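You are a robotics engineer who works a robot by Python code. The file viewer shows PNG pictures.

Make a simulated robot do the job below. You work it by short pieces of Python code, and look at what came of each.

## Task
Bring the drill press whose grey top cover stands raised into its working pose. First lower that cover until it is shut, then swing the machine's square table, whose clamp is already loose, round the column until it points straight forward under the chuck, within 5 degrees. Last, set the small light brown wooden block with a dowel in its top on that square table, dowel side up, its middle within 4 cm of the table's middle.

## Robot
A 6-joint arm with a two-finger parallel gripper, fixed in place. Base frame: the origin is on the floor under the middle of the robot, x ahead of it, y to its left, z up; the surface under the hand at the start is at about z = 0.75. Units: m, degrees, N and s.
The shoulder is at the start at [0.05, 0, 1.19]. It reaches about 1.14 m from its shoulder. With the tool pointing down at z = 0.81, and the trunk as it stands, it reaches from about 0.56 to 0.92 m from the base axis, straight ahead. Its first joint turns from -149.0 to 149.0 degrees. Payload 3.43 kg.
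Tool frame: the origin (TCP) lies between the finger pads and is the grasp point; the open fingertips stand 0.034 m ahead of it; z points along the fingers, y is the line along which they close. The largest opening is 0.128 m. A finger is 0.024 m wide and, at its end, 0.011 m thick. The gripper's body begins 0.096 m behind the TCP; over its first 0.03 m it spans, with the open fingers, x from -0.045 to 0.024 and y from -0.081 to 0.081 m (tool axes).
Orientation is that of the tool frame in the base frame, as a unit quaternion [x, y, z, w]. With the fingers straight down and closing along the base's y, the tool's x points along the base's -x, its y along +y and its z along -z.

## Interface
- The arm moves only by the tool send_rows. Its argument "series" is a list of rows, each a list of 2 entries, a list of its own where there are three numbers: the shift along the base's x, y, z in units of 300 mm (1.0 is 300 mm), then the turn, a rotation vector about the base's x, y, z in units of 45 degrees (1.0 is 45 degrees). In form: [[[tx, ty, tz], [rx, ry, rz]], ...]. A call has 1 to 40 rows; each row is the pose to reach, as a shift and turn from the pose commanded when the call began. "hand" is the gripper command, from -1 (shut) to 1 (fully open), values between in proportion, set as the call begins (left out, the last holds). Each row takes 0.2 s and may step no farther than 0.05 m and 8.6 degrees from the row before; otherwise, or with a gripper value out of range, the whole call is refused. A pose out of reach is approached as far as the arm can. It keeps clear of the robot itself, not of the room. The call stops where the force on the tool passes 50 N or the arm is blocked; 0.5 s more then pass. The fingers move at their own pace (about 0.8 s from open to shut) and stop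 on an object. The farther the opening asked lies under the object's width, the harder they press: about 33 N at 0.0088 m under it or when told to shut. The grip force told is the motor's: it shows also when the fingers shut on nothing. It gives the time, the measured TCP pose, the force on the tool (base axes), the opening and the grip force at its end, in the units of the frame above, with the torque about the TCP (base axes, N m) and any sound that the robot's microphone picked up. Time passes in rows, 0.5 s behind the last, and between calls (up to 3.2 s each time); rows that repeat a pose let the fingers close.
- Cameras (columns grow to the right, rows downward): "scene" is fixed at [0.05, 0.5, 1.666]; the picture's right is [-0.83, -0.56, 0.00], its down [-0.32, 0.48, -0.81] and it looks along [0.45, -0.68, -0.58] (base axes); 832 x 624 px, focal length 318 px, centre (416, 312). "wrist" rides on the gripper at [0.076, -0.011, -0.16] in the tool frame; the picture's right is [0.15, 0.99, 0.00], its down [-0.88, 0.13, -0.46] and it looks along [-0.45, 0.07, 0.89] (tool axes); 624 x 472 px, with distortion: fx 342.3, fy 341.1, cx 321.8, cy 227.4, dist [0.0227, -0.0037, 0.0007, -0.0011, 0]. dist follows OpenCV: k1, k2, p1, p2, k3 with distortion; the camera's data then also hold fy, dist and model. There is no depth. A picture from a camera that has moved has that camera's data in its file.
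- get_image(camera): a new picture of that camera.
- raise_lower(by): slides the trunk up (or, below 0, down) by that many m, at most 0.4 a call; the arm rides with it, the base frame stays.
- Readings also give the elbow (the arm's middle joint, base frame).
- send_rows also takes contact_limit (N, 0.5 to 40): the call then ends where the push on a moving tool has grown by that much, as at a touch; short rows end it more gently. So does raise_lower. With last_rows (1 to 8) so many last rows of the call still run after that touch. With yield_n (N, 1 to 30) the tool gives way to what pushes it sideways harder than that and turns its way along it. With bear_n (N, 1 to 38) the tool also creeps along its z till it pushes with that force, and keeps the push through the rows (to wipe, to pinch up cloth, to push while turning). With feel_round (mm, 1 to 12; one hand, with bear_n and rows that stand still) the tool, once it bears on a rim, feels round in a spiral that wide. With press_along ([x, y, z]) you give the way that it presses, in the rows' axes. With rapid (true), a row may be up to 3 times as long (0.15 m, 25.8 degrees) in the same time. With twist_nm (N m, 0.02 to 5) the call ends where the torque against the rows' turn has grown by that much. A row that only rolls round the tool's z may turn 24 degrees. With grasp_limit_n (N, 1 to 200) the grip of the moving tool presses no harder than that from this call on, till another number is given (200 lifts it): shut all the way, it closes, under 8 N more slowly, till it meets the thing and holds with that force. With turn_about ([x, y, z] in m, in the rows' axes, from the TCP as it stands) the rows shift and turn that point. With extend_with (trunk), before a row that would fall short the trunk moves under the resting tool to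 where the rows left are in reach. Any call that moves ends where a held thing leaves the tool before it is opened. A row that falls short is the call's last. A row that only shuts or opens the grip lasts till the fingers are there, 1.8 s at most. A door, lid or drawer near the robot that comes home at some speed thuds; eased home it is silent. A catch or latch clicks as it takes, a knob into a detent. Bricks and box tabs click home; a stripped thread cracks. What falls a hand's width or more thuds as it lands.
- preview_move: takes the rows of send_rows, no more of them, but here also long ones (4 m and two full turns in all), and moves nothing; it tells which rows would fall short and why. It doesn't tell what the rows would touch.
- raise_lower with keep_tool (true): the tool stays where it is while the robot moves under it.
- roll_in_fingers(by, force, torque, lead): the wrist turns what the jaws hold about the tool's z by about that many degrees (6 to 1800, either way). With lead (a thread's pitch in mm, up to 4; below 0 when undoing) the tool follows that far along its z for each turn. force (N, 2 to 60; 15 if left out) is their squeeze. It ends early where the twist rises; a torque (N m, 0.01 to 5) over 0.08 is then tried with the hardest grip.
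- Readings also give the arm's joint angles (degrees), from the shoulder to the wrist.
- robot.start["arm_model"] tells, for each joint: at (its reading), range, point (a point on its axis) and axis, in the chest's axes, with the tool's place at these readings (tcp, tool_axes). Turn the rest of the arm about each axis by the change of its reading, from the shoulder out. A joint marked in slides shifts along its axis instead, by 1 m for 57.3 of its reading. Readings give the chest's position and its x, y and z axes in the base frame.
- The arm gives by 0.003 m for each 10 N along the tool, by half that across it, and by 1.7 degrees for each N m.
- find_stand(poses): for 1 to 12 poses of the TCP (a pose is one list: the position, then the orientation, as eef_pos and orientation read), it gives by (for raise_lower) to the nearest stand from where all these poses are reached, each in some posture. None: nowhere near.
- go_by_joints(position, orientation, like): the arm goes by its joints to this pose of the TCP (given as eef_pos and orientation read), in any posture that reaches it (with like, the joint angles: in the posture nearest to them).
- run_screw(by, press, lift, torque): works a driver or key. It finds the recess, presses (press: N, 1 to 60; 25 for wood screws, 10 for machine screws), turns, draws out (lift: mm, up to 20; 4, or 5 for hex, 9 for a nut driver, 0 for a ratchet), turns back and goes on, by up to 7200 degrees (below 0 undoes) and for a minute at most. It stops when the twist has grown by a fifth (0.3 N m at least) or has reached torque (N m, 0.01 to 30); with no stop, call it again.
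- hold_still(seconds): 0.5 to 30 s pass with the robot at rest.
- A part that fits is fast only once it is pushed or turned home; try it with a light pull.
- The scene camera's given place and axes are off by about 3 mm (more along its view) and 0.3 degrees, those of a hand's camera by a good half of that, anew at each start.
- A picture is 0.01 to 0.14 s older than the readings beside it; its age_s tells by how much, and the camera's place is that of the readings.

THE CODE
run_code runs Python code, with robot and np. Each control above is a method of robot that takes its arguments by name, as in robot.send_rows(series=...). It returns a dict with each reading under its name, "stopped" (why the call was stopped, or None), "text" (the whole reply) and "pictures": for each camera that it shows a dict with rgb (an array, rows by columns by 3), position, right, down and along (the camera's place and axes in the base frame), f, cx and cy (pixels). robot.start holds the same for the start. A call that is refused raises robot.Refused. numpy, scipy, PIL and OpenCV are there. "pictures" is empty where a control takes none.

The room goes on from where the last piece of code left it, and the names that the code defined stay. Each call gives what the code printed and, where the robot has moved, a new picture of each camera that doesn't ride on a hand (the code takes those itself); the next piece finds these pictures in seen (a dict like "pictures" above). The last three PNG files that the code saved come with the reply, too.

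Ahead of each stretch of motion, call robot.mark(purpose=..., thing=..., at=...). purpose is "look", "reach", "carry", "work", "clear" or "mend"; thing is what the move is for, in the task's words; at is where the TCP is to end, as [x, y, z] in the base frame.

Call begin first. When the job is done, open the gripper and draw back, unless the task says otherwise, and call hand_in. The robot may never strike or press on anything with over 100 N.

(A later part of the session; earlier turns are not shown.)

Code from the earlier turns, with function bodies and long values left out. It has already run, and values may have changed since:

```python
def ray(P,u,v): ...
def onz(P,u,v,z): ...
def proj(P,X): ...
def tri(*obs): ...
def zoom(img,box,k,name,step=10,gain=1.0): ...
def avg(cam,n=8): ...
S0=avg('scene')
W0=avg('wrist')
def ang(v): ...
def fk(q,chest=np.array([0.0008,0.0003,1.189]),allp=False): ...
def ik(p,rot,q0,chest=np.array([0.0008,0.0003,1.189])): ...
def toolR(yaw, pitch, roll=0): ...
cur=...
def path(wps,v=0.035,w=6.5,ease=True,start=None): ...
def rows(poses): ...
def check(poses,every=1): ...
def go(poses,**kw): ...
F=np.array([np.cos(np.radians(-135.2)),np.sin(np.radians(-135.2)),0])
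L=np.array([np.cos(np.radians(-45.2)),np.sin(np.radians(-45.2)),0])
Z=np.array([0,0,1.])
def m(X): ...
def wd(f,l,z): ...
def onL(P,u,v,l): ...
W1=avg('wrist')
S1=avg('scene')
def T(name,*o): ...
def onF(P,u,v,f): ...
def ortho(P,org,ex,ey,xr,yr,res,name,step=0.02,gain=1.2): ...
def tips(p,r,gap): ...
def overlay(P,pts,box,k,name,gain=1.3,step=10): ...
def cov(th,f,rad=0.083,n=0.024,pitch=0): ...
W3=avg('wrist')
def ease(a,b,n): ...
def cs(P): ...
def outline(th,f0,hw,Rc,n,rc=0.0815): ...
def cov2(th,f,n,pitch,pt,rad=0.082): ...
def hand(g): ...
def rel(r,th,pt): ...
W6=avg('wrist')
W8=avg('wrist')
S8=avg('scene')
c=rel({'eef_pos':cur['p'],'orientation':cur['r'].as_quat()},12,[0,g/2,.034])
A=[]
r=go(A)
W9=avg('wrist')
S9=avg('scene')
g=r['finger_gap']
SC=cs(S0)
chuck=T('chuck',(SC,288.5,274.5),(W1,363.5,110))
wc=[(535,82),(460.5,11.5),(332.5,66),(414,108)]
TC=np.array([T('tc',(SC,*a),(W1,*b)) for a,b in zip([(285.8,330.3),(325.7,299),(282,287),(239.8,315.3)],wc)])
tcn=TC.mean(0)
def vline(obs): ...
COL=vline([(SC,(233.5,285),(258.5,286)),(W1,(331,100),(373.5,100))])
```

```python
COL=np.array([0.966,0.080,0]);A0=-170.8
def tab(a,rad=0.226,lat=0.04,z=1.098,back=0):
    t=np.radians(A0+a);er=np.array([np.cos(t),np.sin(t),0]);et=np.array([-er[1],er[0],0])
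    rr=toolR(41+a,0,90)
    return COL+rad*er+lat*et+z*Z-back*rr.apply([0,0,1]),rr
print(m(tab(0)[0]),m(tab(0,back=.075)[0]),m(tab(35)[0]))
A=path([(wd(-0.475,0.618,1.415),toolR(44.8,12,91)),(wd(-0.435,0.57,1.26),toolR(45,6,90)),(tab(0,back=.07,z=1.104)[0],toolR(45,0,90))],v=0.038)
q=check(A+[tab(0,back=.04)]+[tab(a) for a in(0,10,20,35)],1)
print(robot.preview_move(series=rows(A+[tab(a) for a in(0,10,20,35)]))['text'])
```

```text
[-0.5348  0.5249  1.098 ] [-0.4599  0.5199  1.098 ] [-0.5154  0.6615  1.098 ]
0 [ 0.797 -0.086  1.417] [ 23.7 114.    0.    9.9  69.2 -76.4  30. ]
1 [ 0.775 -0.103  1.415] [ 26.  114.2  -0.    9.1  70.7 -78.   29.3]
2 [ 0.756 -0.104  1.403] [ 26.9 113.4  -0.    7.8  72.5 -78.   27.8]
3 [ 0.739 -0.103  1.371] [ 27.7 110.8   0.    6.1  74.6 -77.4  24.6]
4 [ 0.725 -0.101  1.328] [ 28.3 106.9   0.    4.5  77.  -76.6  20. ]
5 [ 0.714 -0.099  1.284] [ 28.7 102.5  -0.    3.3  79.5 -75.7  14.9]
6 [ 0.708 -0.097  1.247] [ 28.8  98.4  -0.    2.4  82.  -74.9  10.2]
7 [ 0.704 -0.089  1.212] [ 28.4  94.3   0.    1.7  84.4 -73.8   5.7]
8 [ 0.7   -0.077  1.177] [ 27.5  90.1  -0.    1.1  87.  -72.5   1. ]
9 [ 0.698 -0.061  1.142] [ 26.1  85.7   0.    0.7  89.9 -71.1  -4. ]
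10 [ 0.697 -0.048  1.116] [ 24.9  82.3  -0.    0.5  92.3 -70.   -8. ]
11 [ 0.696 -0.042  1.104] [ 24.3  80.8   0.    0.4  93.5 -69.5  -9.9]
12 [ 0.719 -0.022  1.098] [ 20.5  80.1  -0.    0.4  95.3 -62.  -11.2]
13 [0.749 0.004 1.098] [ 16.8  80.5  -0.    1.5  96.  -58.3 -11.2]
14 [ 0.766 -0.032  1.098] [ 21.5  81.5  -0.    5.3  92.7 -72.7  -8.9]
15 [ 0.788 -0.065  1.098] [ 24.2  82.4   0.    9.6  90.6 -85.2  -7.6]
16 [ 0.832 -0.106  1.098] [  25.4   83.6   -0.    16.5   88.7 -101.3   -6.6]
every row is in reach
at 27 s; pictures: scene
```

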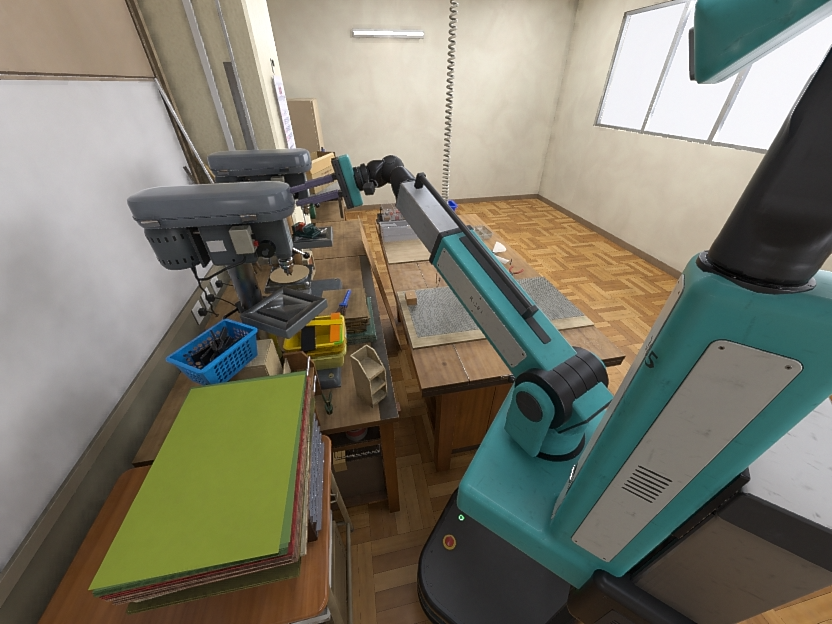

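```python
X=T('organizer top',(SC,350,355),(W0,533,65.5))
assert X[2]<0.98
A=path([(wd(-0.49,0.62,1.418),toolR(44.8,12.5,91))],v=0.03,ease=False)
robot.mark(purpose='clear',thing='grey top cover',at=A[-1][0].tolist())
r=go(A)
A=path([(wd(-0.437,0.575,1.27),toolR(45,6,90)),(tab(0,back=.07,z=1.104)[0],toolR(45.5,0,90)),(tab(0,back=.03)[0],toolR(43,0,90)),tab(0)],v=0.036)
robot.mark(purpose='reach',thing='square table',at=A[-1][0].tolist())
r=go(A,hand=hand(0.08))
W10=avg('wrist');S10=avg('scene')
zoom(W10,(130,0,490,330),4,'a.png',step=20,gain=1.1)
zoom(S10,(220,240,440,400),7,'b.png',gain=1.3)
```

```text
organizer top [ 0.6799 -0.1007  0.8509] m [-0.4115  0.5505  0.8509] [0.0472, 0.0472]
time: 27.9
eef_pos: [0.7855, -0.0937, 1.4171]
orientation: [0.306, 0.718, 0.579, 0.235]
ft_force: [-0.4, 0.1, 0.1]
wrist_torque: [0.04, 0.0, -0.01]
finger_gap: 0.0248
grip_force: 0.0
joint angles: [24.9, 114.3, 0.0, 9.4, 69.7, -77.4, 29.8]
elbow: [0.5329, -0.2241, 1.4297]
joints allow a turn about the tool's z of: [140.0, -200.0]
trunk travel left (down, up): [-0.665, 0.045]
chest position: [-0.0001, 0.0006, 1.1895]
chest axes: [[1.0, 0.0, -0.0001], [0.0, 1.0, -0.0001], [0.0001, 0.0001, 1.0]]
err [ 0.0009  0.001  -0.0009] [-0.1022  0.0918  0.0279]
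time: 31.0
eef_pos: [0.7481, 0.0076, 1.098]
orientation: [0.295, 0.645, 0.641, 0.293]
ft_force: [-0.6, 0.4, 0.0]
wrist_torque: [-0.03, 0.0, -0.01]
finger_gap: 0.0801
grip_force: 0.1
joint angles: [16.5, 80.4, 0.0, 1.3, 95.7, -57.8, -11.1]
elbow: [0.466, -0.1217, 1.1168]
joints allow a turn about the tool's z of: [180.0, -160.0]
trunk travel left (down, up): [-0.665, 0.045]
chest position: [-0.0005, 0.0006, 1.1896]
chest axes: [[1.0, 0.0, 0.0001], [0.0, 1.0, -0.0001], [-0.0001, 0.0001, 1.0]]
err [-0.0012  0.0032  0.    ] [-0.2278  0.2819 -0.1428]
at 31 s; pictures: scene, a.png, b.png
```

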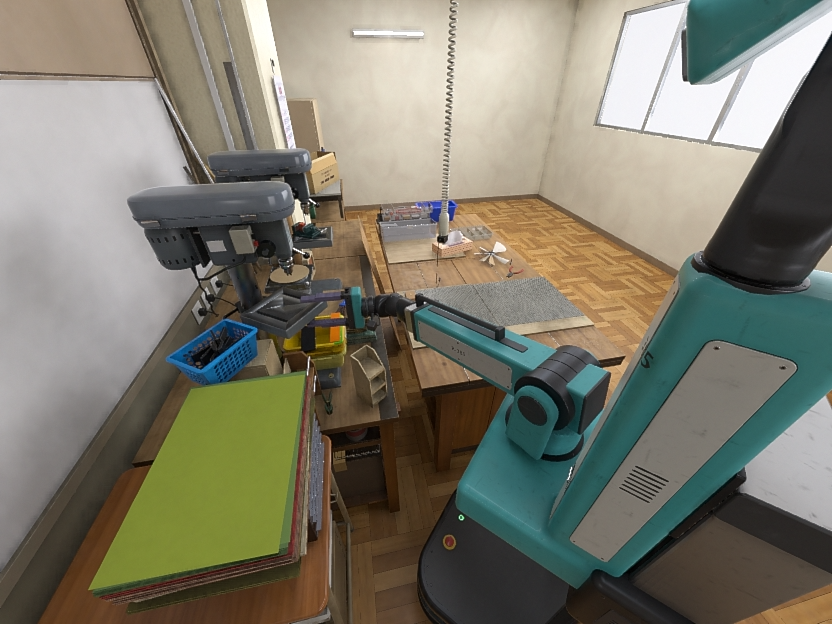

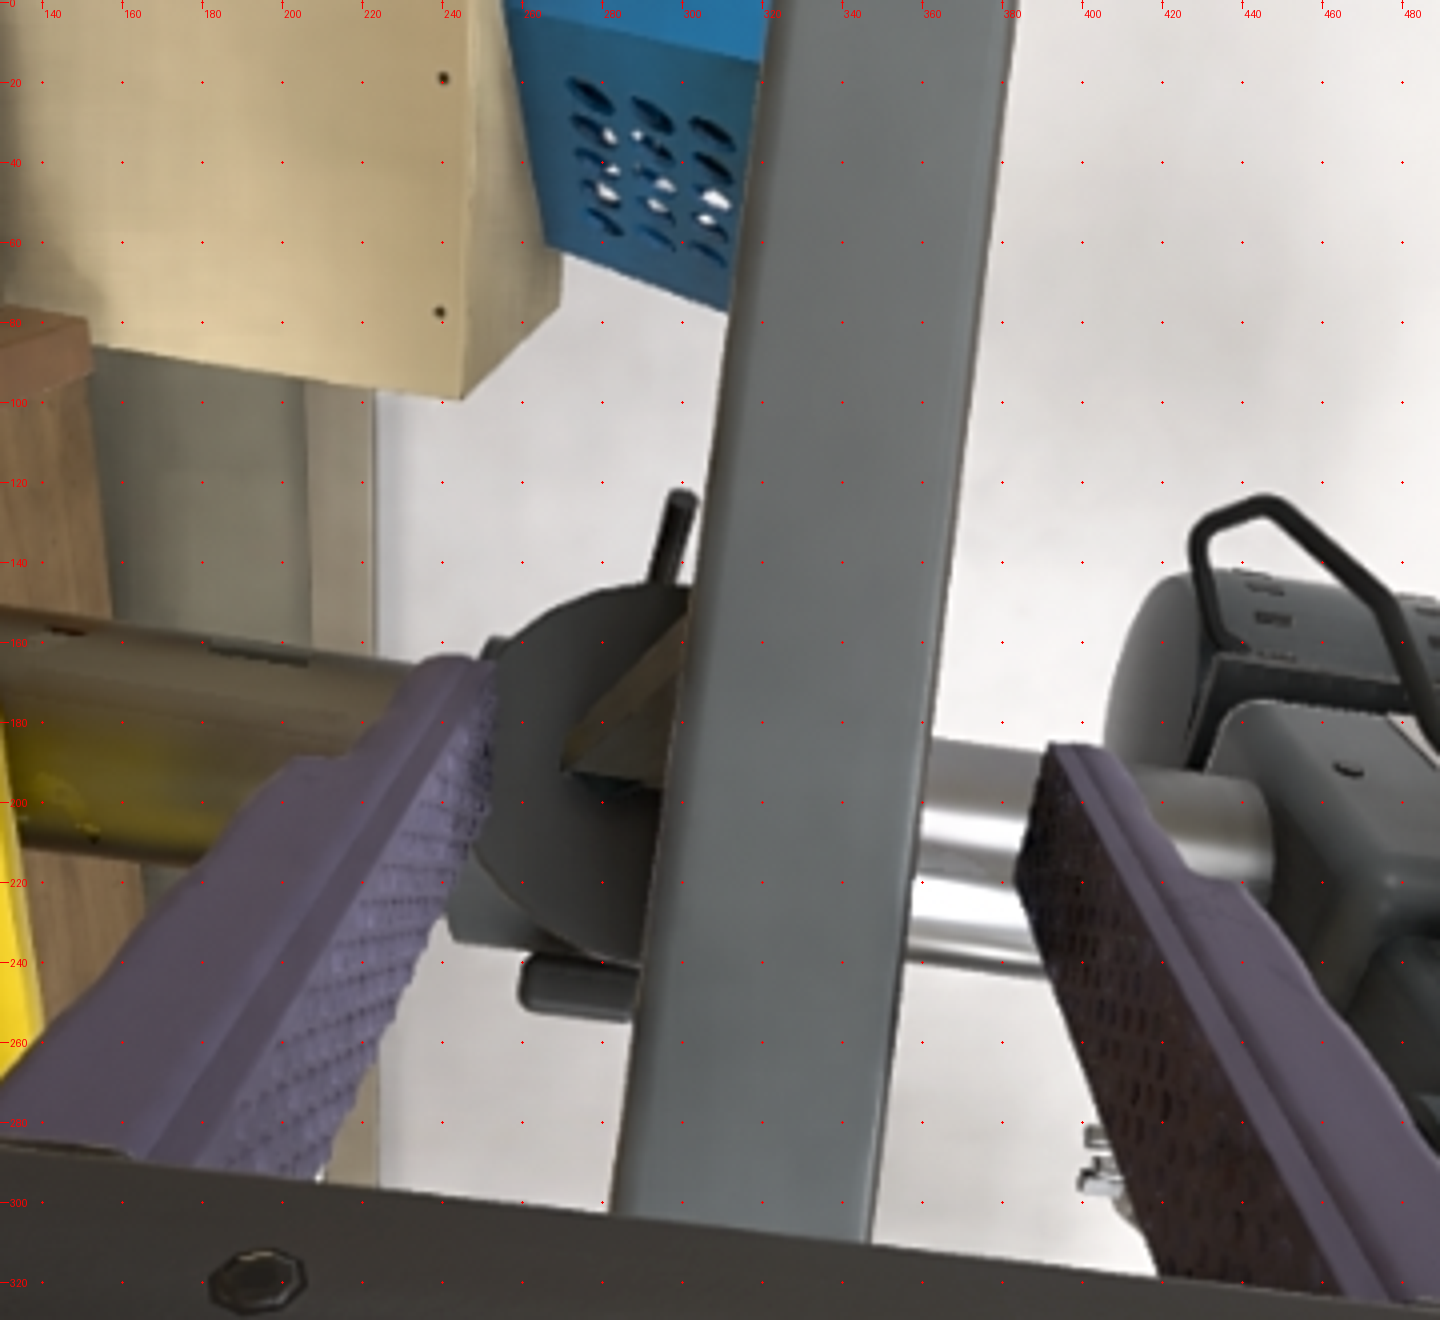

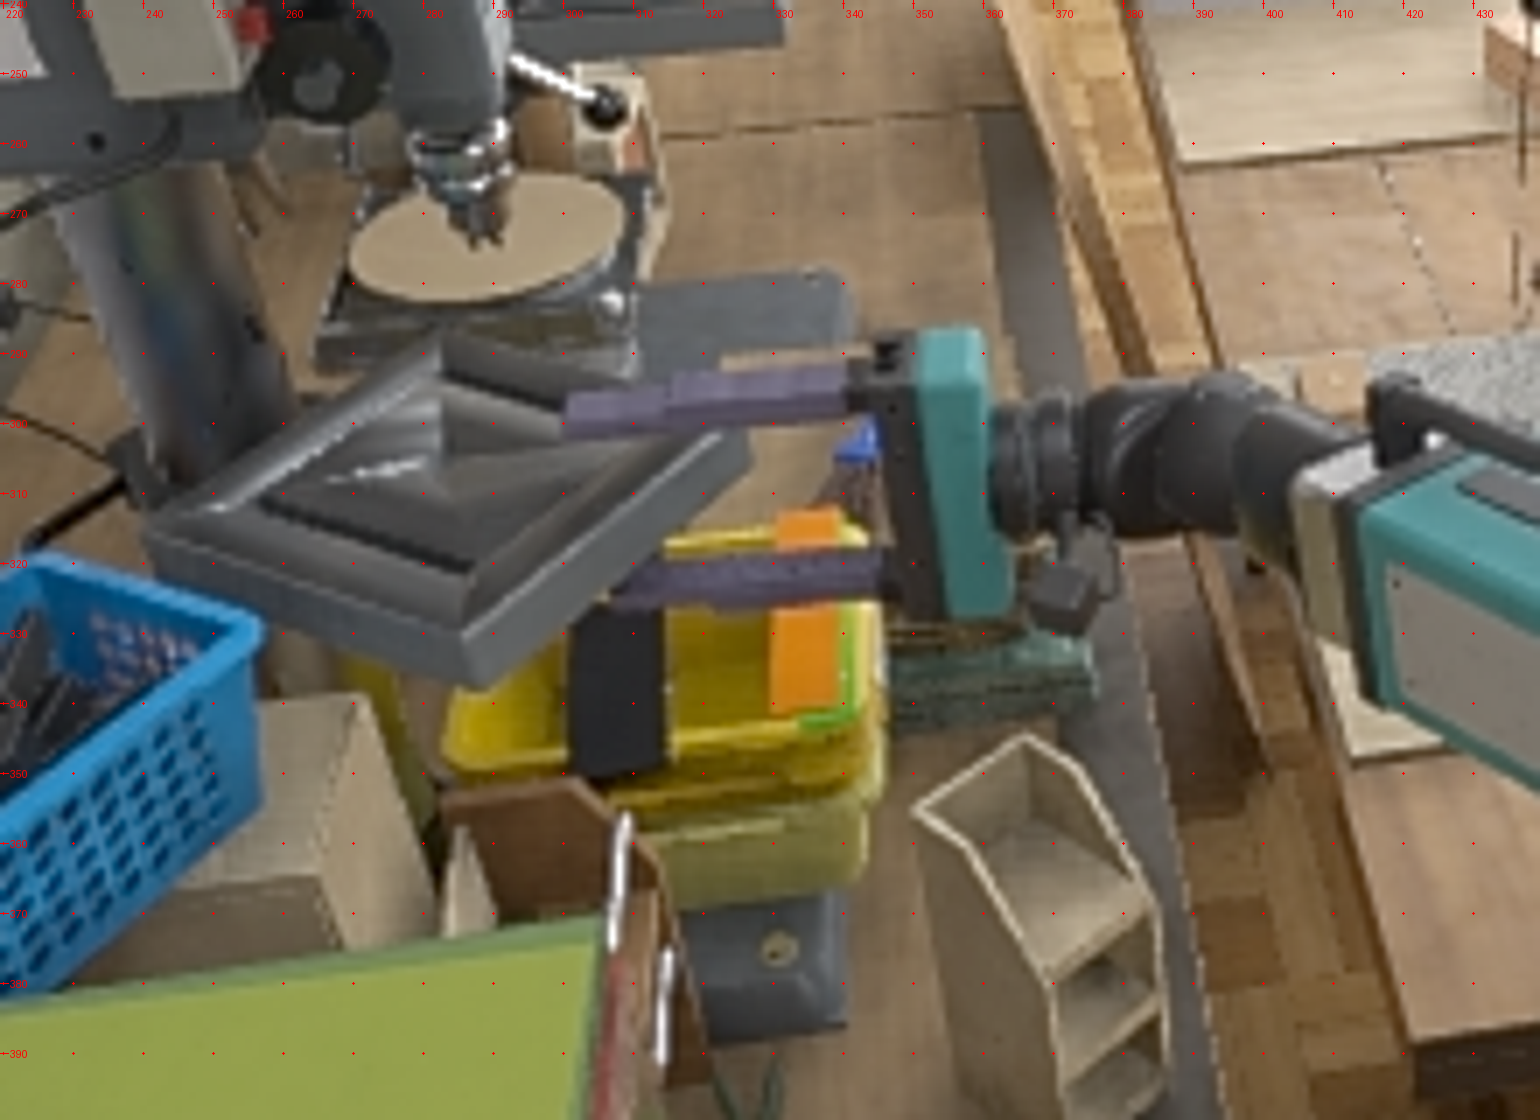

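```python
t=np.radians(A0);er=np.array([np.cos(t),np.sin(t),0])
for px in[(297,190),(361.5,190),(320,10),(383,10),(283,290),(348.5,290)]:
    o,d=ray(W10,*px);print(o+d*((COL-o)@er+0.23)/(d@er))
o,d1=ray(W10,370,185);_,d2=ray(W10,363,240)
print(vline([(SC,(233.5,285),(258.5,286)),(W1,(331,100),(373.5,100)),(W10,(370,185),(363,240))]),vline([(W1,(331,100),(373.5,100)),(W10,(370,185),(363,240))]))
T('chuck',(SC,288.5,274.5),(W1,363.5,110),(W10,400,290))
T('organizer',(SC,365.7,344.5),(W0,533,65.5));T('organizer',(SC,357,394),(W0,533,65.5))
print([proj(SC,onz(W0,533,65.5,z)) for z in(.85,.9,.95,1.0)])
```

```text
[0.7426 0.0208 1.0823]
[0.7419 0.0254 1.1147]
[0.7272 0.1156 1.0816]
[0.7263 0.1215 1.1145]
[ 0.7506 -0.0287  1.0821]
[ 0.75   -0.0249  1.1142]
[0.9663 0.0818 0.    ] [0.9724 0.0865 0.    ]
chuck [ 0.871  -0.0117  1.1779] m [-0.6098  0.622   1.1779] [0.0007, 0.0007, 0.0011]
organizer [ 0.6639 -0.1383  0.8875] m [-0.3736  0.5659  0.8875] [0.0236, 0.0236]
organizer [ 0.6523 -0.0459  0.7154] m [-0.4305  0.4921  0.7154] [0.0195, 0.0195]
[array([[376.3158, 356.3318]]), array([[379.6628, 341.695 ]]), array([[383.0637, 326.8226]]), array([[386.5197, 311.7089]])]
at 31 s; pictures: none, as the robot has not moved
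```

```python
robot.mark(purpose='reach',thing='square table',at=cur['p'].tolist())
r=go([(cur['p'],cur['r'])],hand=-1,grasp_limit_n=25)
assert 0.01<r['finger_gap']<0.04 and np.linalg.norm(r['ft_force'])<20
A=[tab(a) for a in ease(0,35.2,15)]
robot.mark(purpose='work',thing='square table',at=A[-1][0].tolist())
r=go(A)
W11=avg('wrist');S11=avg('scene')
zoom(W11,(130,0,490,330),4,'a.png',step=20,gain=1.1)
zoom(S11,(220,240,370,350),10,'b.png',gain=1.3)
ortho(cs(S11),Z*1.1135,L,-F,(0.45,0.8),(0.45,0.8),0.0003,'c.png')
```

```text
time: 33.0
eef_pos: [0.7494, 0.0077, 1.0993]
orientation: [0.295, 0.642, 0.644, 0.294]
ft_force: [2.0, -0.3, 8.1]
mean force: [0.35, 0.24, 1.53]
wrist_torque: [-0.06, 0.06, 0.03]
finger_gap: 0.0331
grip_force: 23.2
joint angles: [16.6, 80.4, 0.0, 1.3, 96.0, -57.9, -11.2]
elbow: [0.4696, -0.1234, 1.115]
joints allow a turn about the tool's z of: [180.0, -160.0]
trunk travel left (down, up): [-0.665, 0.045]
chest position: [-0.0005, -0.0001, 1.1891]
chest axes: [[1.0, 0.0, 0.0005], [0.0, 1.0, 0.0], [-0.0005, 0.0, 1.0]]
err [0.0001 0.0033 0.0013] [ 0.181   0.0065 -0.2164]
time: 36.4
eef_pos: [0.8302, -0.103, 1.0997]
orientation: [0.083, 0.702, 0.703, 0.082]
ft_force: [0.6, 6.0, 3.0]
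wrist_torque: [-0.04, 0.02, 0.23]
finger_gap: 0.0331
grip_force: 22.9
joint angles: [25.4, 83.6, 0.0, 16.3, 88.7, -101.7, -6.6]
elbow: [0.6833, -0.3002, 1.1097]
joints allow a turn about the tool's z of: [170.0, -160.0]
trunk travel left (down, up): [-0.665, 0.045]
chest position: [-0.0004, 0.0003, 1.1905]
chest axes: [[1.0, 0.0, 0.0003], [0.0, 1.0, -0.0005], [-0.0003, 0.0005, 1.0]]
err [-0.0023  0.0037  0.0017] [0.0901 0.0707 0.404 ]
at 36 s; pictures: scene, a.png, b.png, c.png
```

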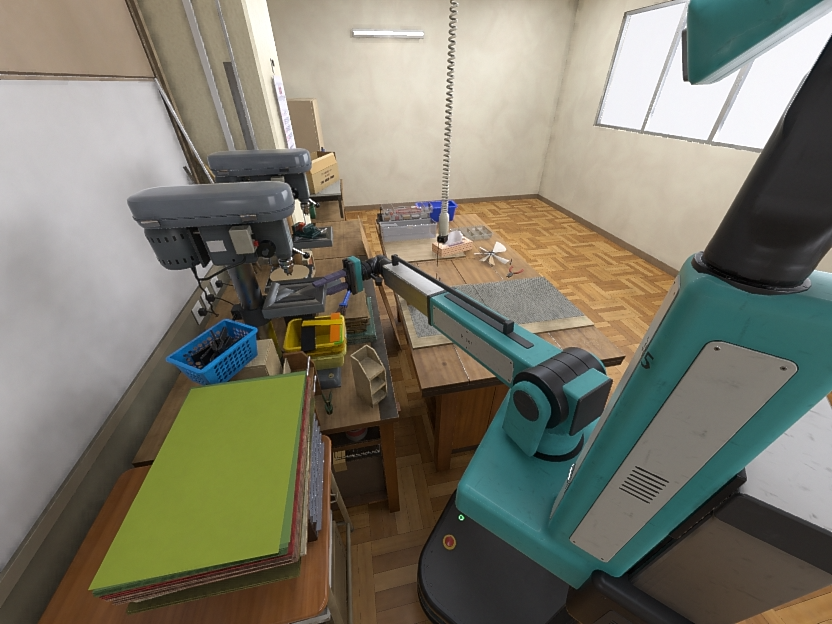

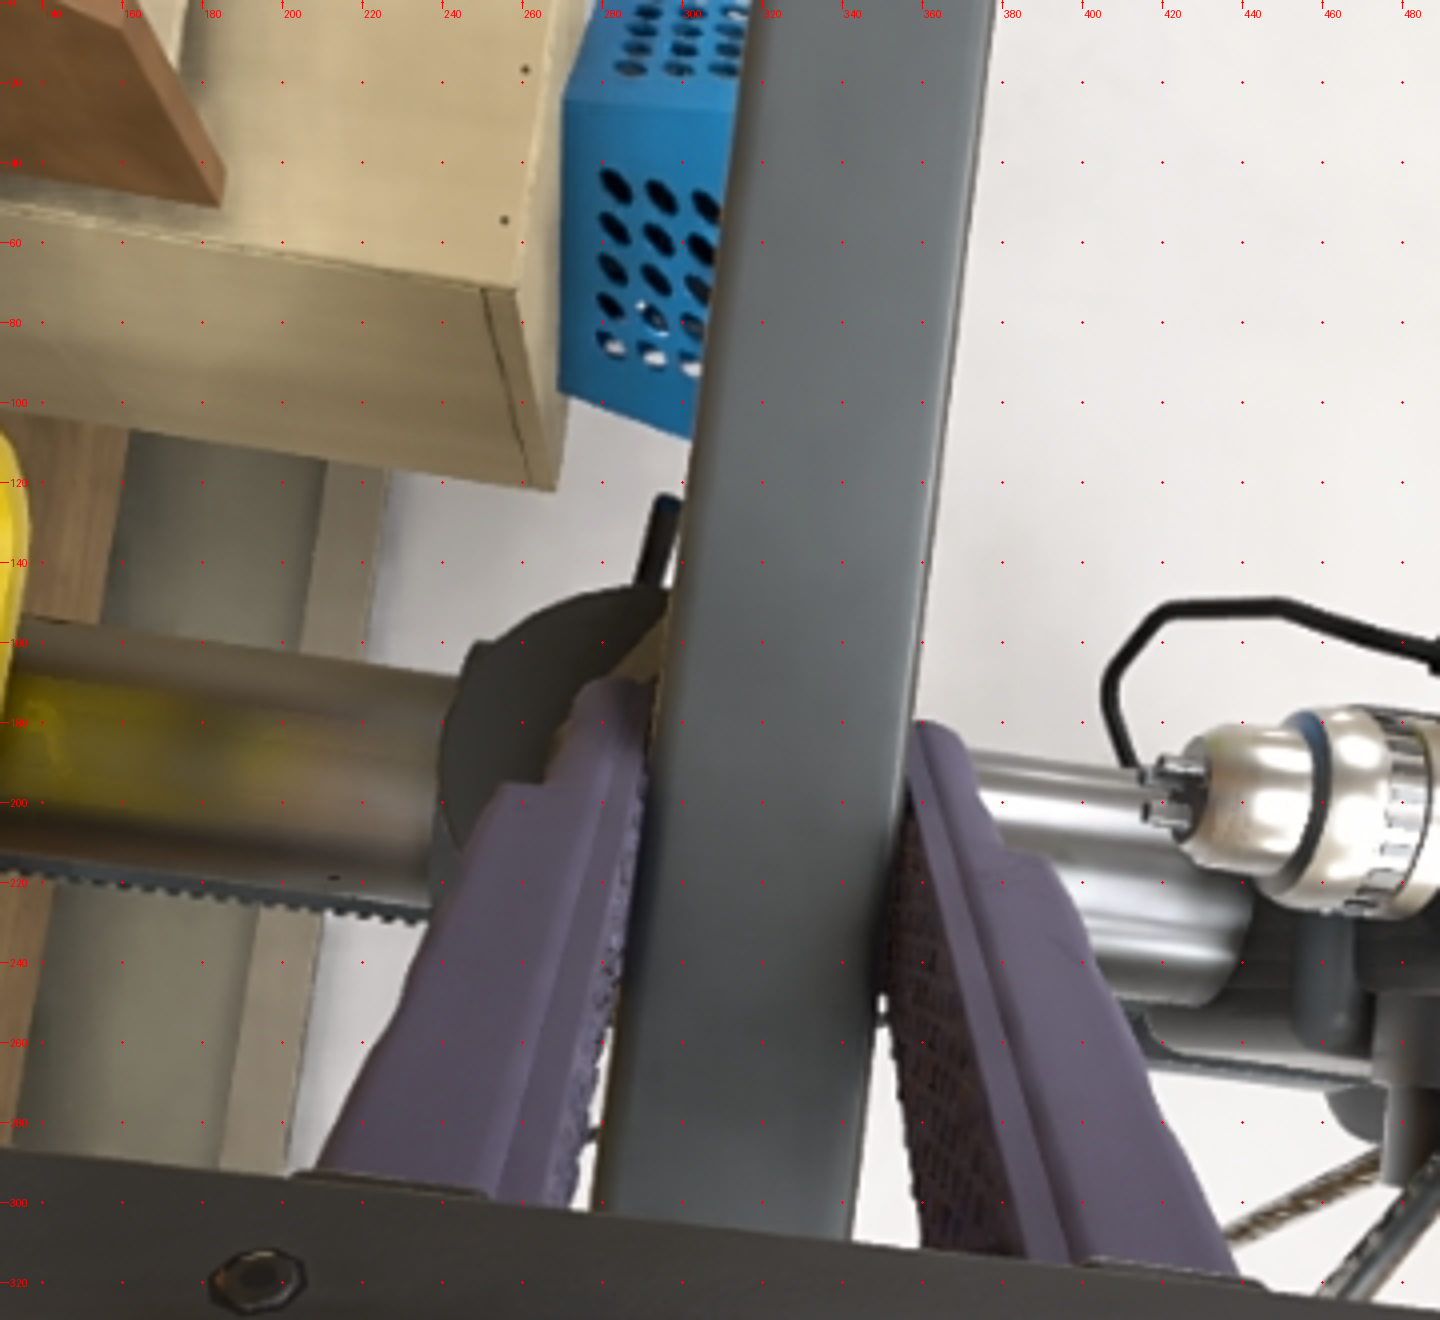

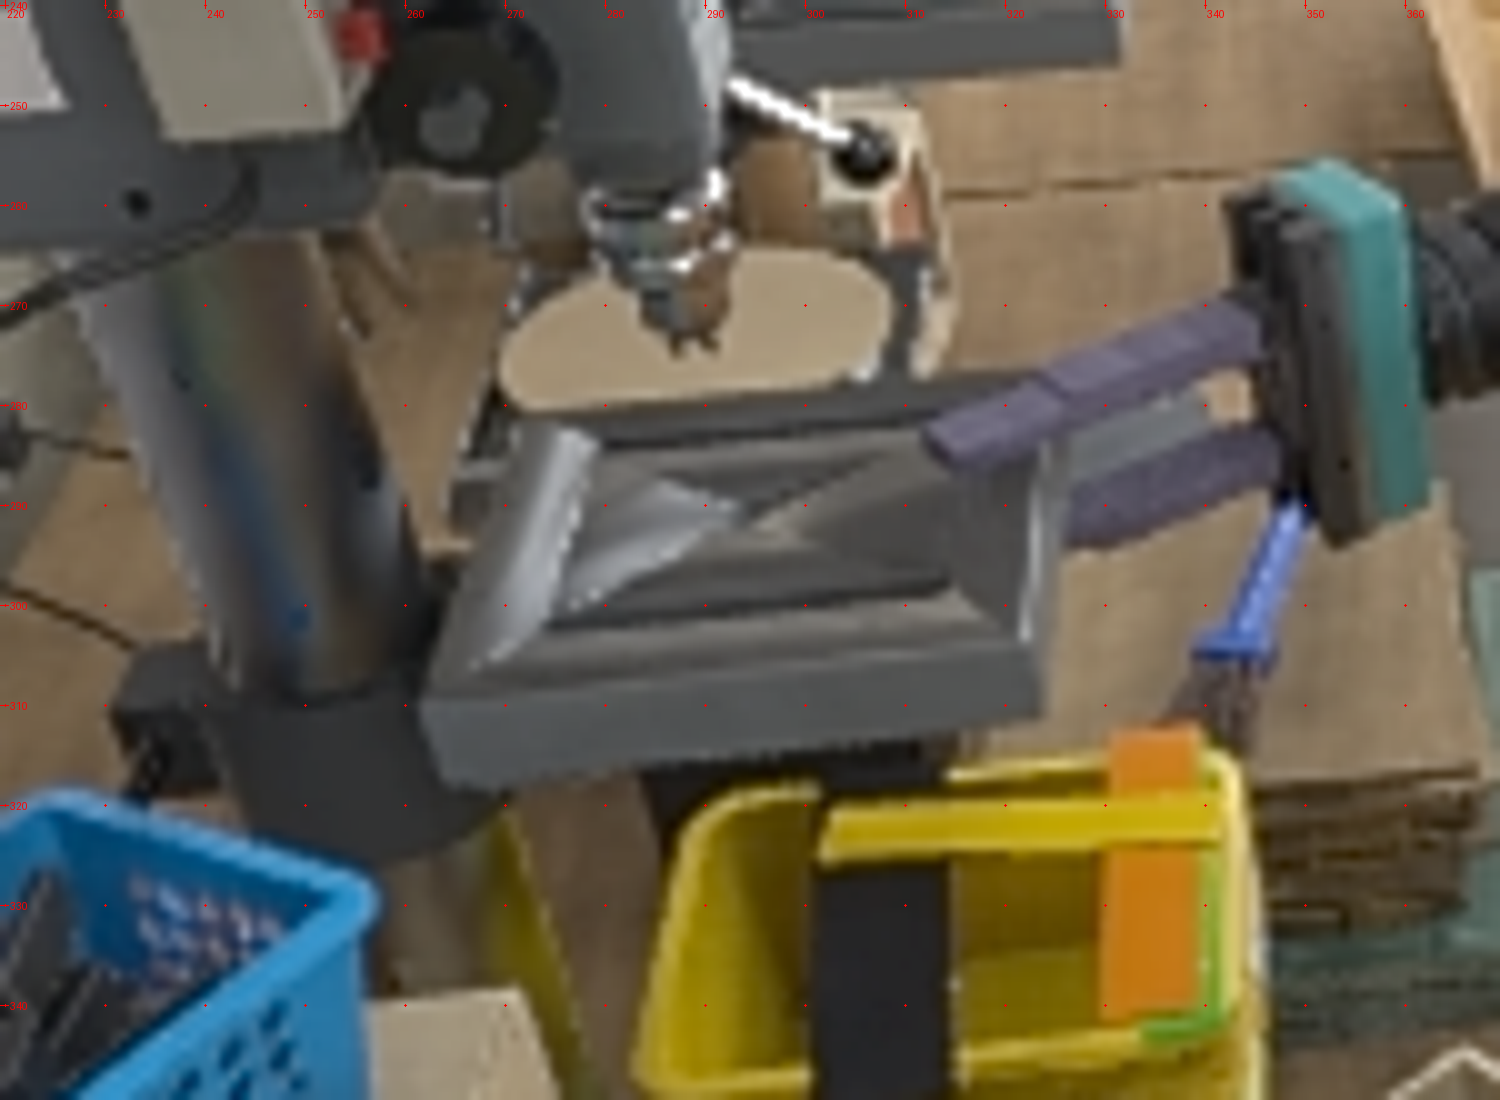

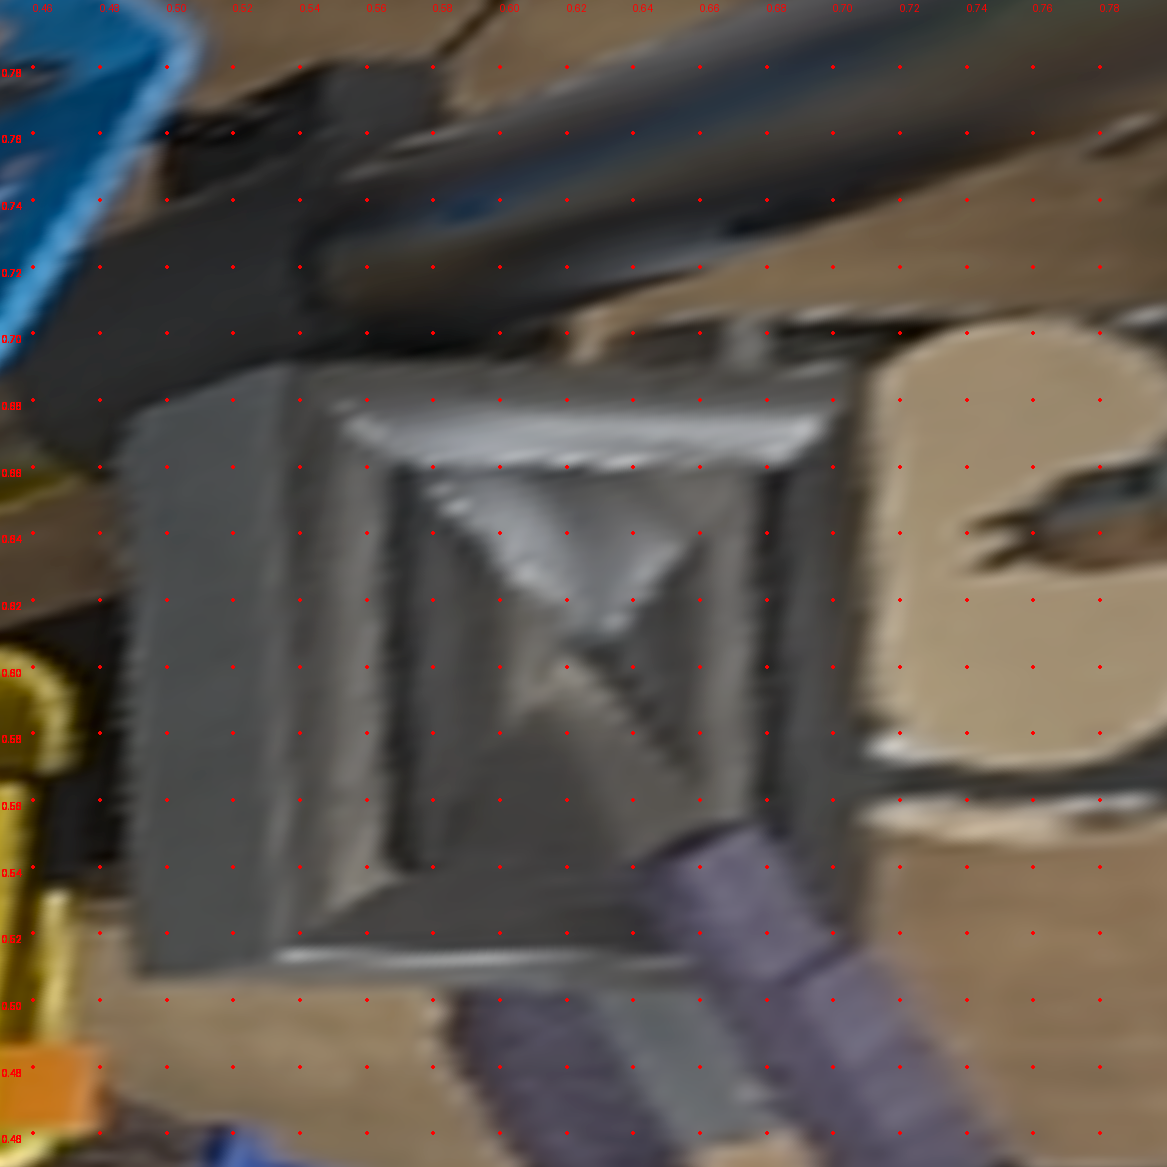

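```python
zoom(W0,(85,95,195,195),12,'a.png')
zoom(S1,(395,280,430,315),30,'b.png',step=5)
T('dowel',(SC,410.2,293.6),(W0,132,147.7))
T('top near-left',(SC,406.3,298.6),(W0,164.5,146));T('top near-right',(SC,416,297.7),(W0,136,116.7));T('bot near-left',(SC,406.6,304.5),(W0,175,140));T('bot near-right',(SC,416,303.8),(W0,149.5,112.5))
bc=np.array([onz(W0,*p,0.812) for p in[(102.7,146),(136,116.7),(164.5,146),(130.3,175.3)]])
print(bc,bc.mean(0),[(round(np.linalg.norm(bc[i]-bc[i-1]),4),round(ang(bc[i]-bc[i-1]),1)) for i in range(4)])
print('lead',m(onz(SC,437,283,.76)))
```

```text
dowel [ 0.812  -0.5989  0.8182] m [-0.1541  0.9971  0.8182] [0.0008, 0.0008]
top near-left [ 0.8058 -0.5582  0.813 ] m [-0.1784  0.9639  0.813 ] [0.0004, 0.0004]
top near-right [ 0.7726 -0.5927  0.8115] m [-0.1305  0.965   0.8115] [0.0003, 0.0003]
bot near-left [ 0.8049 -0.5576  0.7788] m [-0.1783  0.9628  0.7788] [0.0002, 0.0002]
bot near-right [ 0.7721 -0.5915  0.7761] m [-0.1311  0.9638  0.7761] [0.0007, 0.0007]
[[ 0.8181 -0.6395  0.812 ]
 [ 0.7727 -0.5923  0.812 ]
 [ 0.8058 -0.5588  0.812 ]
 [ 0.8547 -0.6079  0.812 ]] [ 0.8128 -0.5996  0.812 ] [(np.float64(0.0483), np.float64(-139.2)), (np.float64(0.0655), np.float64(133.9)), (np.float64(0.0471), np.float64(45.3)), (np.float64(0.0693), np.float64(-45.1))]
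lead [0.0301 1.1676 0.76  ]
at 36 s; pictures: a.png, b.png
```

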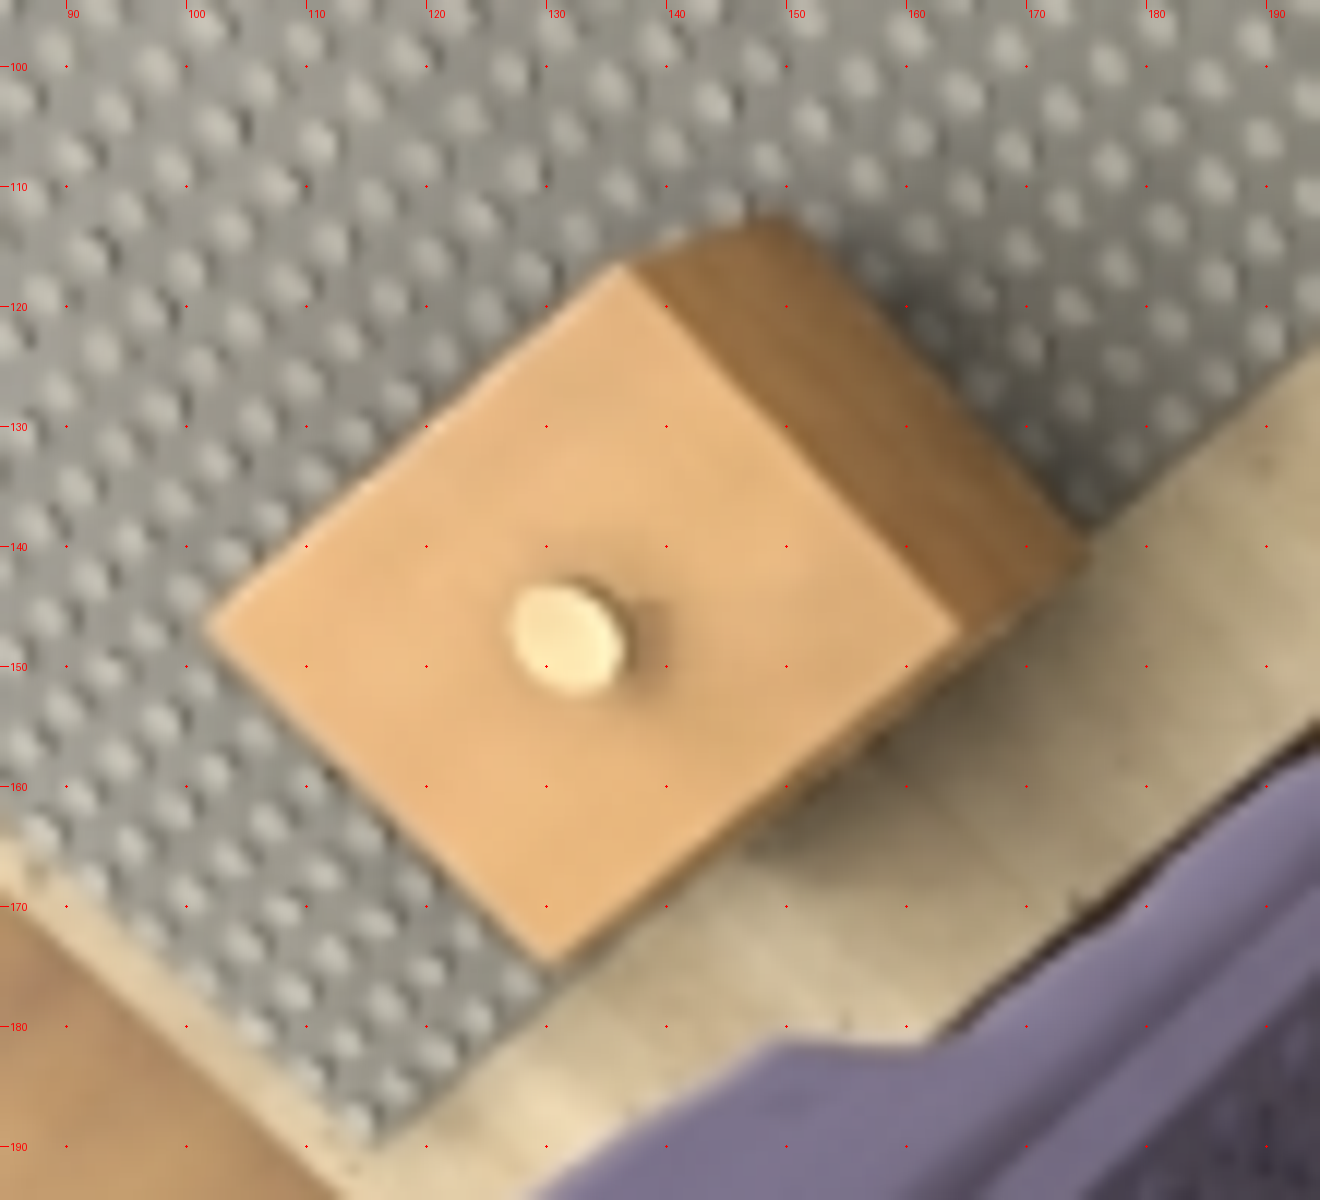

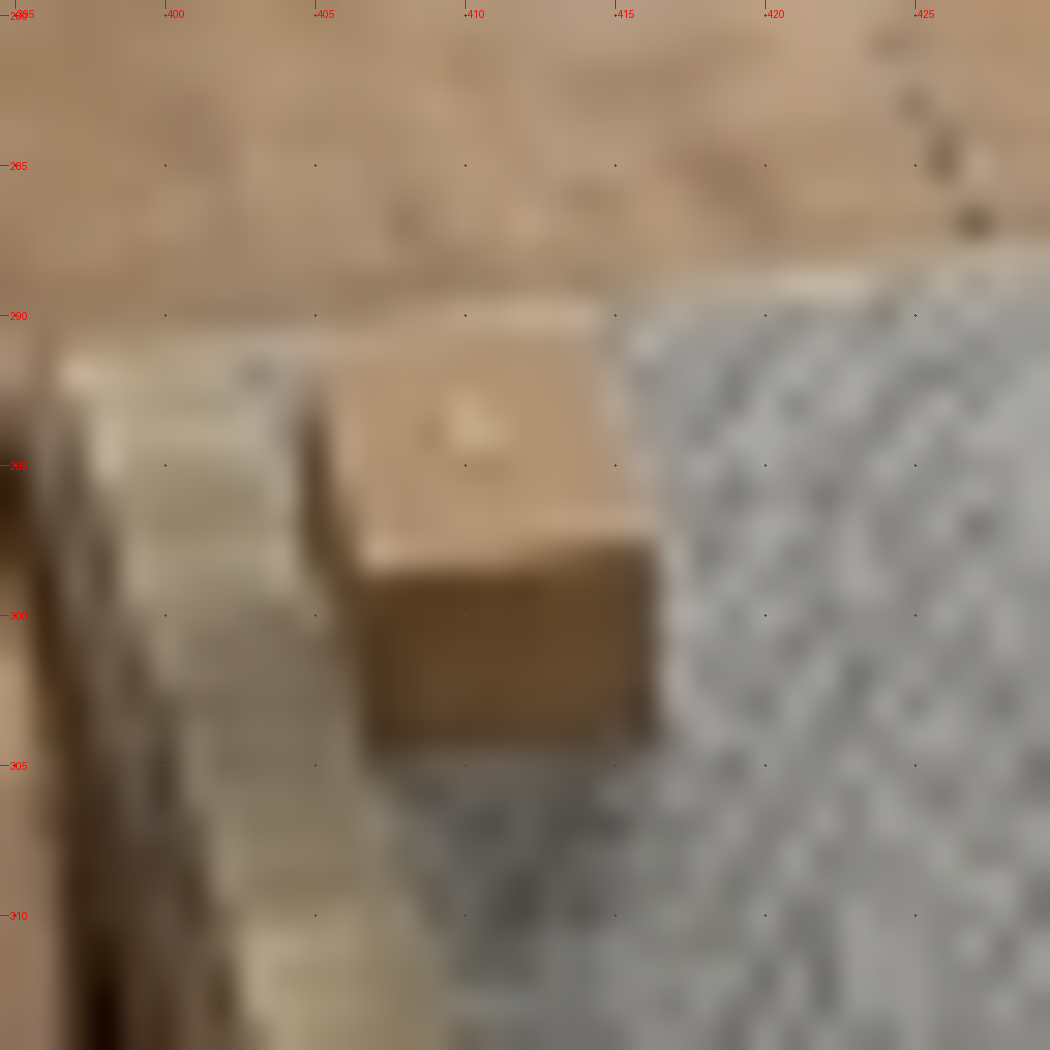

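```python
BC=np.array([0.8125,-0.600,0.776]);BY=-45.5;PIT=40
def blk(c,yaw,back=0,up=0):
    rr=toolR(yaw,PIT);h=np.array([np.cos(np.radians(yaw)),np.sin(np.radians(yaw)),0])
    return c-0.014*h+(0.038+up)*Z-back*rr.apply([0,0,1]),rr
A=path([(tab(35.2,back=.065)[0],toolR(72,0,90)),([0.785,-0.36,1.01],toolR(15,27,45)),blk(BC,BY,back=.075,up=.005)],v=0.04,w=7.5)
check(A+[blk(BC,BY)],1);print(robot.preview_move(series=rows(A+[blk(BC,BY)]))['text'])
```

```text
0 [ 0.829 -0.121  1.098] [  26.6   83.4   -0.    16.5   88.6 -101.9   -6.7]
1 [ 0.821 -0.15   1.098] [  28.9   83.4    0.    16.4   88.6 -102.2   -6.8]
2 [ 0.815 -0.181  1.098] [  31.2   83.9    0.    16.1   86.8 -101.    -7.8]
3 [ 0.81  -0.206  1.095] [ 33.1  85.1  -0.   15.4  82.7 -97.7 -10.4]
4 [ 0.806 -0.228  1.089] [ 34.6  85.9  -0.   14.6  78.9 -93.9 -13.1]
5 [ 0.802 -0.248  1.082] [ 35.7  86.5  -0.   13.7  75.4 -89.5 -15.9]
6 [ 0.799 -0.266  1.072] [ 36.6  86.7   0.   12.8  72.1 -84.7 -18.6]
7 [ 0.796 -0.284  1.061] [ 37.3  86.7   0.   11.9  69.1 -79.4 -21.3]
8 [ 0.793 -0.302  1.048] [ 37.7  86.5   0.   11.   66.5 -73.7 -24.1]
9 [ 0.791 -0.32   1.035] [ 38.1  85.9  -0.   10.1  64.2 -67.6 -26.8]
10 [ 0.788 -0.34   1.022] [ 38.3  85.1  -0.    9.3  62.3 -61.1 -29.7]
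11 [ 0.785 -0.362  1.009] [ 38.5  84.1   0.    8.7  60.5 -54.6 -32.3]
12 [ 0.781 -0.386  0.994] [ 38.3  84.1   0.    8.6  53.5 -49.9 -29.1]
13 [ 0.778 -0.41   0.978] [ 38.   83.7  -0.    8.7  45.9 -45.1 -25.2]
14 [ 0.775 -0.436  0.959] [ 37.6  83.    0.    8.9  37.2 -40.5 -20.1]
15 [ 0.772 -0.462  0.939] [ 37.1  81.9  -0.    9.4  27.2 -36.2 -13.4]
16 [ 0.769 -0.49   0.917] [ 36.6  80.5   0.   10.   15.2 -32.4  -4.7]
17 [ 0.766 -0.518  0.894] [ 36.   78.9  -0.   10.9   1.2 -29.7   6.4]
18 [ 0.763 -0.539  0.876] [ 35.7  77.6  -0.   11.7 -10.5 -28.5  16. ]
19 [ 0.762 -0.549  0.867] [ 35.6  77.   -0.   12.2 -16.2 -28.3  20.8]
20 [ 0.803 -0.59   0.814] [ 36.3  74.2   0.   16.1 -16.6 -25.5  21. ]
every row is in reach
at 36 s; pictures: scene
```

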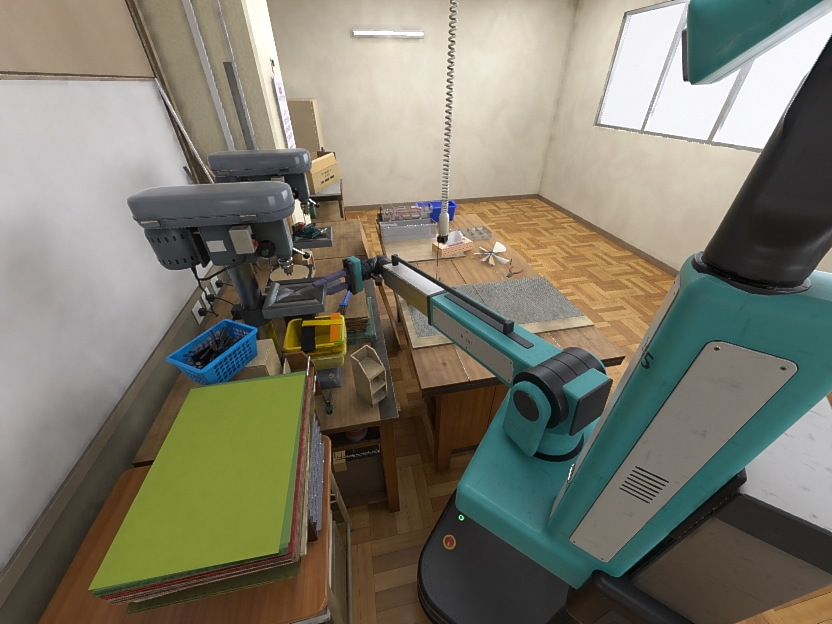

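```python
robot.mark(purpose='clear',thing='square table',at=cur['p'].tolist())
r=go([(cur['p'],cur['r'])],hand=hand(0.082))
assert r['finger_gap']>0.06
robot.mark(purpose='reach',thing='wooden block',at=A[-1][0].tolist())
r=go(A)
W12=avg('wrist');S12=avg('scene')
h=np.array([np.cos(np.radians(BY)),np.sin(np.radians(BY)),0]);sd=np.array([-h[1],h[0],0])
box=np.array([BC+a*.0345*h+b*.024*sd+c*Z for a in(-1,1) for b in(-1,1) for c in(0,.036)]+[BC+.041*Z])
overlay(W12,box,(200,40,440,260),6,'a.png',gain=1.0)
ortho(cs(S12),Z*1.1135,L,-F,(0.45,0.8),(0.45,0.8),0.0004,'c.png')
```

```text
time: 37.5
eef_pos: [0.8317, -0.1042, 1.0987]
orientation: [0.082, 0.702, 0.703, 0.082]
ft_force: [0.5, -1.1, 0.0]
mean force: [-0.2, 0.45, 0.22]
wrist_torque: [-0.01, 0.01, -0.02]
finger_gap: 0.0816
grip_force: 0.1
joint angles: [25.3, 83.6, 0.0, 16.4, 88.6, -101.9, -6.6]
elbow: [0.6875, -0.3011, 1.1087]
joints allow a turn about the tool's z of: [170.0, -160.0]
trunk travel left (down, up): [-0.665, 0.045]
chest position: [-0.0008, -0.0004, 1.1894]
chest axes: [[1.0, 0.0, 0.0], [0.0, 1.0, 0.0], [0.0, 0.0, 1.0]]
err [-0.0008  0.0025  0.0007] [ 0.0804 -0.0097  0.4844]
time: 42.0
eef_pos: [0.7623, -0.5466, 0.8687]
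orientation: [0.351, 0.835, -0.163, 0.391]
ft_force: [0.1, 0.4, -0.4]
wrist_torque: [0.0, -0.01, -0.01]
finger_gap: 0.0816
grip_force: 0.0
joint angles: [35.4, 77.2, 0.0, 12.0, -16.4, -28.6, 21.2]
elbow: [0.5489, -0.3569, 1.0521]
joints allow a turn about the tool's z of: [150.0, -190.0]
trunk travel left (down, up): [-0.665, 0.045]
chest position: [-0.0008, -0.0004, 1.1894]
chest axes: [[1.0, 0.0, 0.0001], [0.0, 1.0, 0.0], [-0.0001, 0.0, 1.0]]
err [-0.0001  0.0024  0.0015] [-0.001  -0.1835 -0.0391]
at 42 s; pictures: scene, a.png, c.png
```

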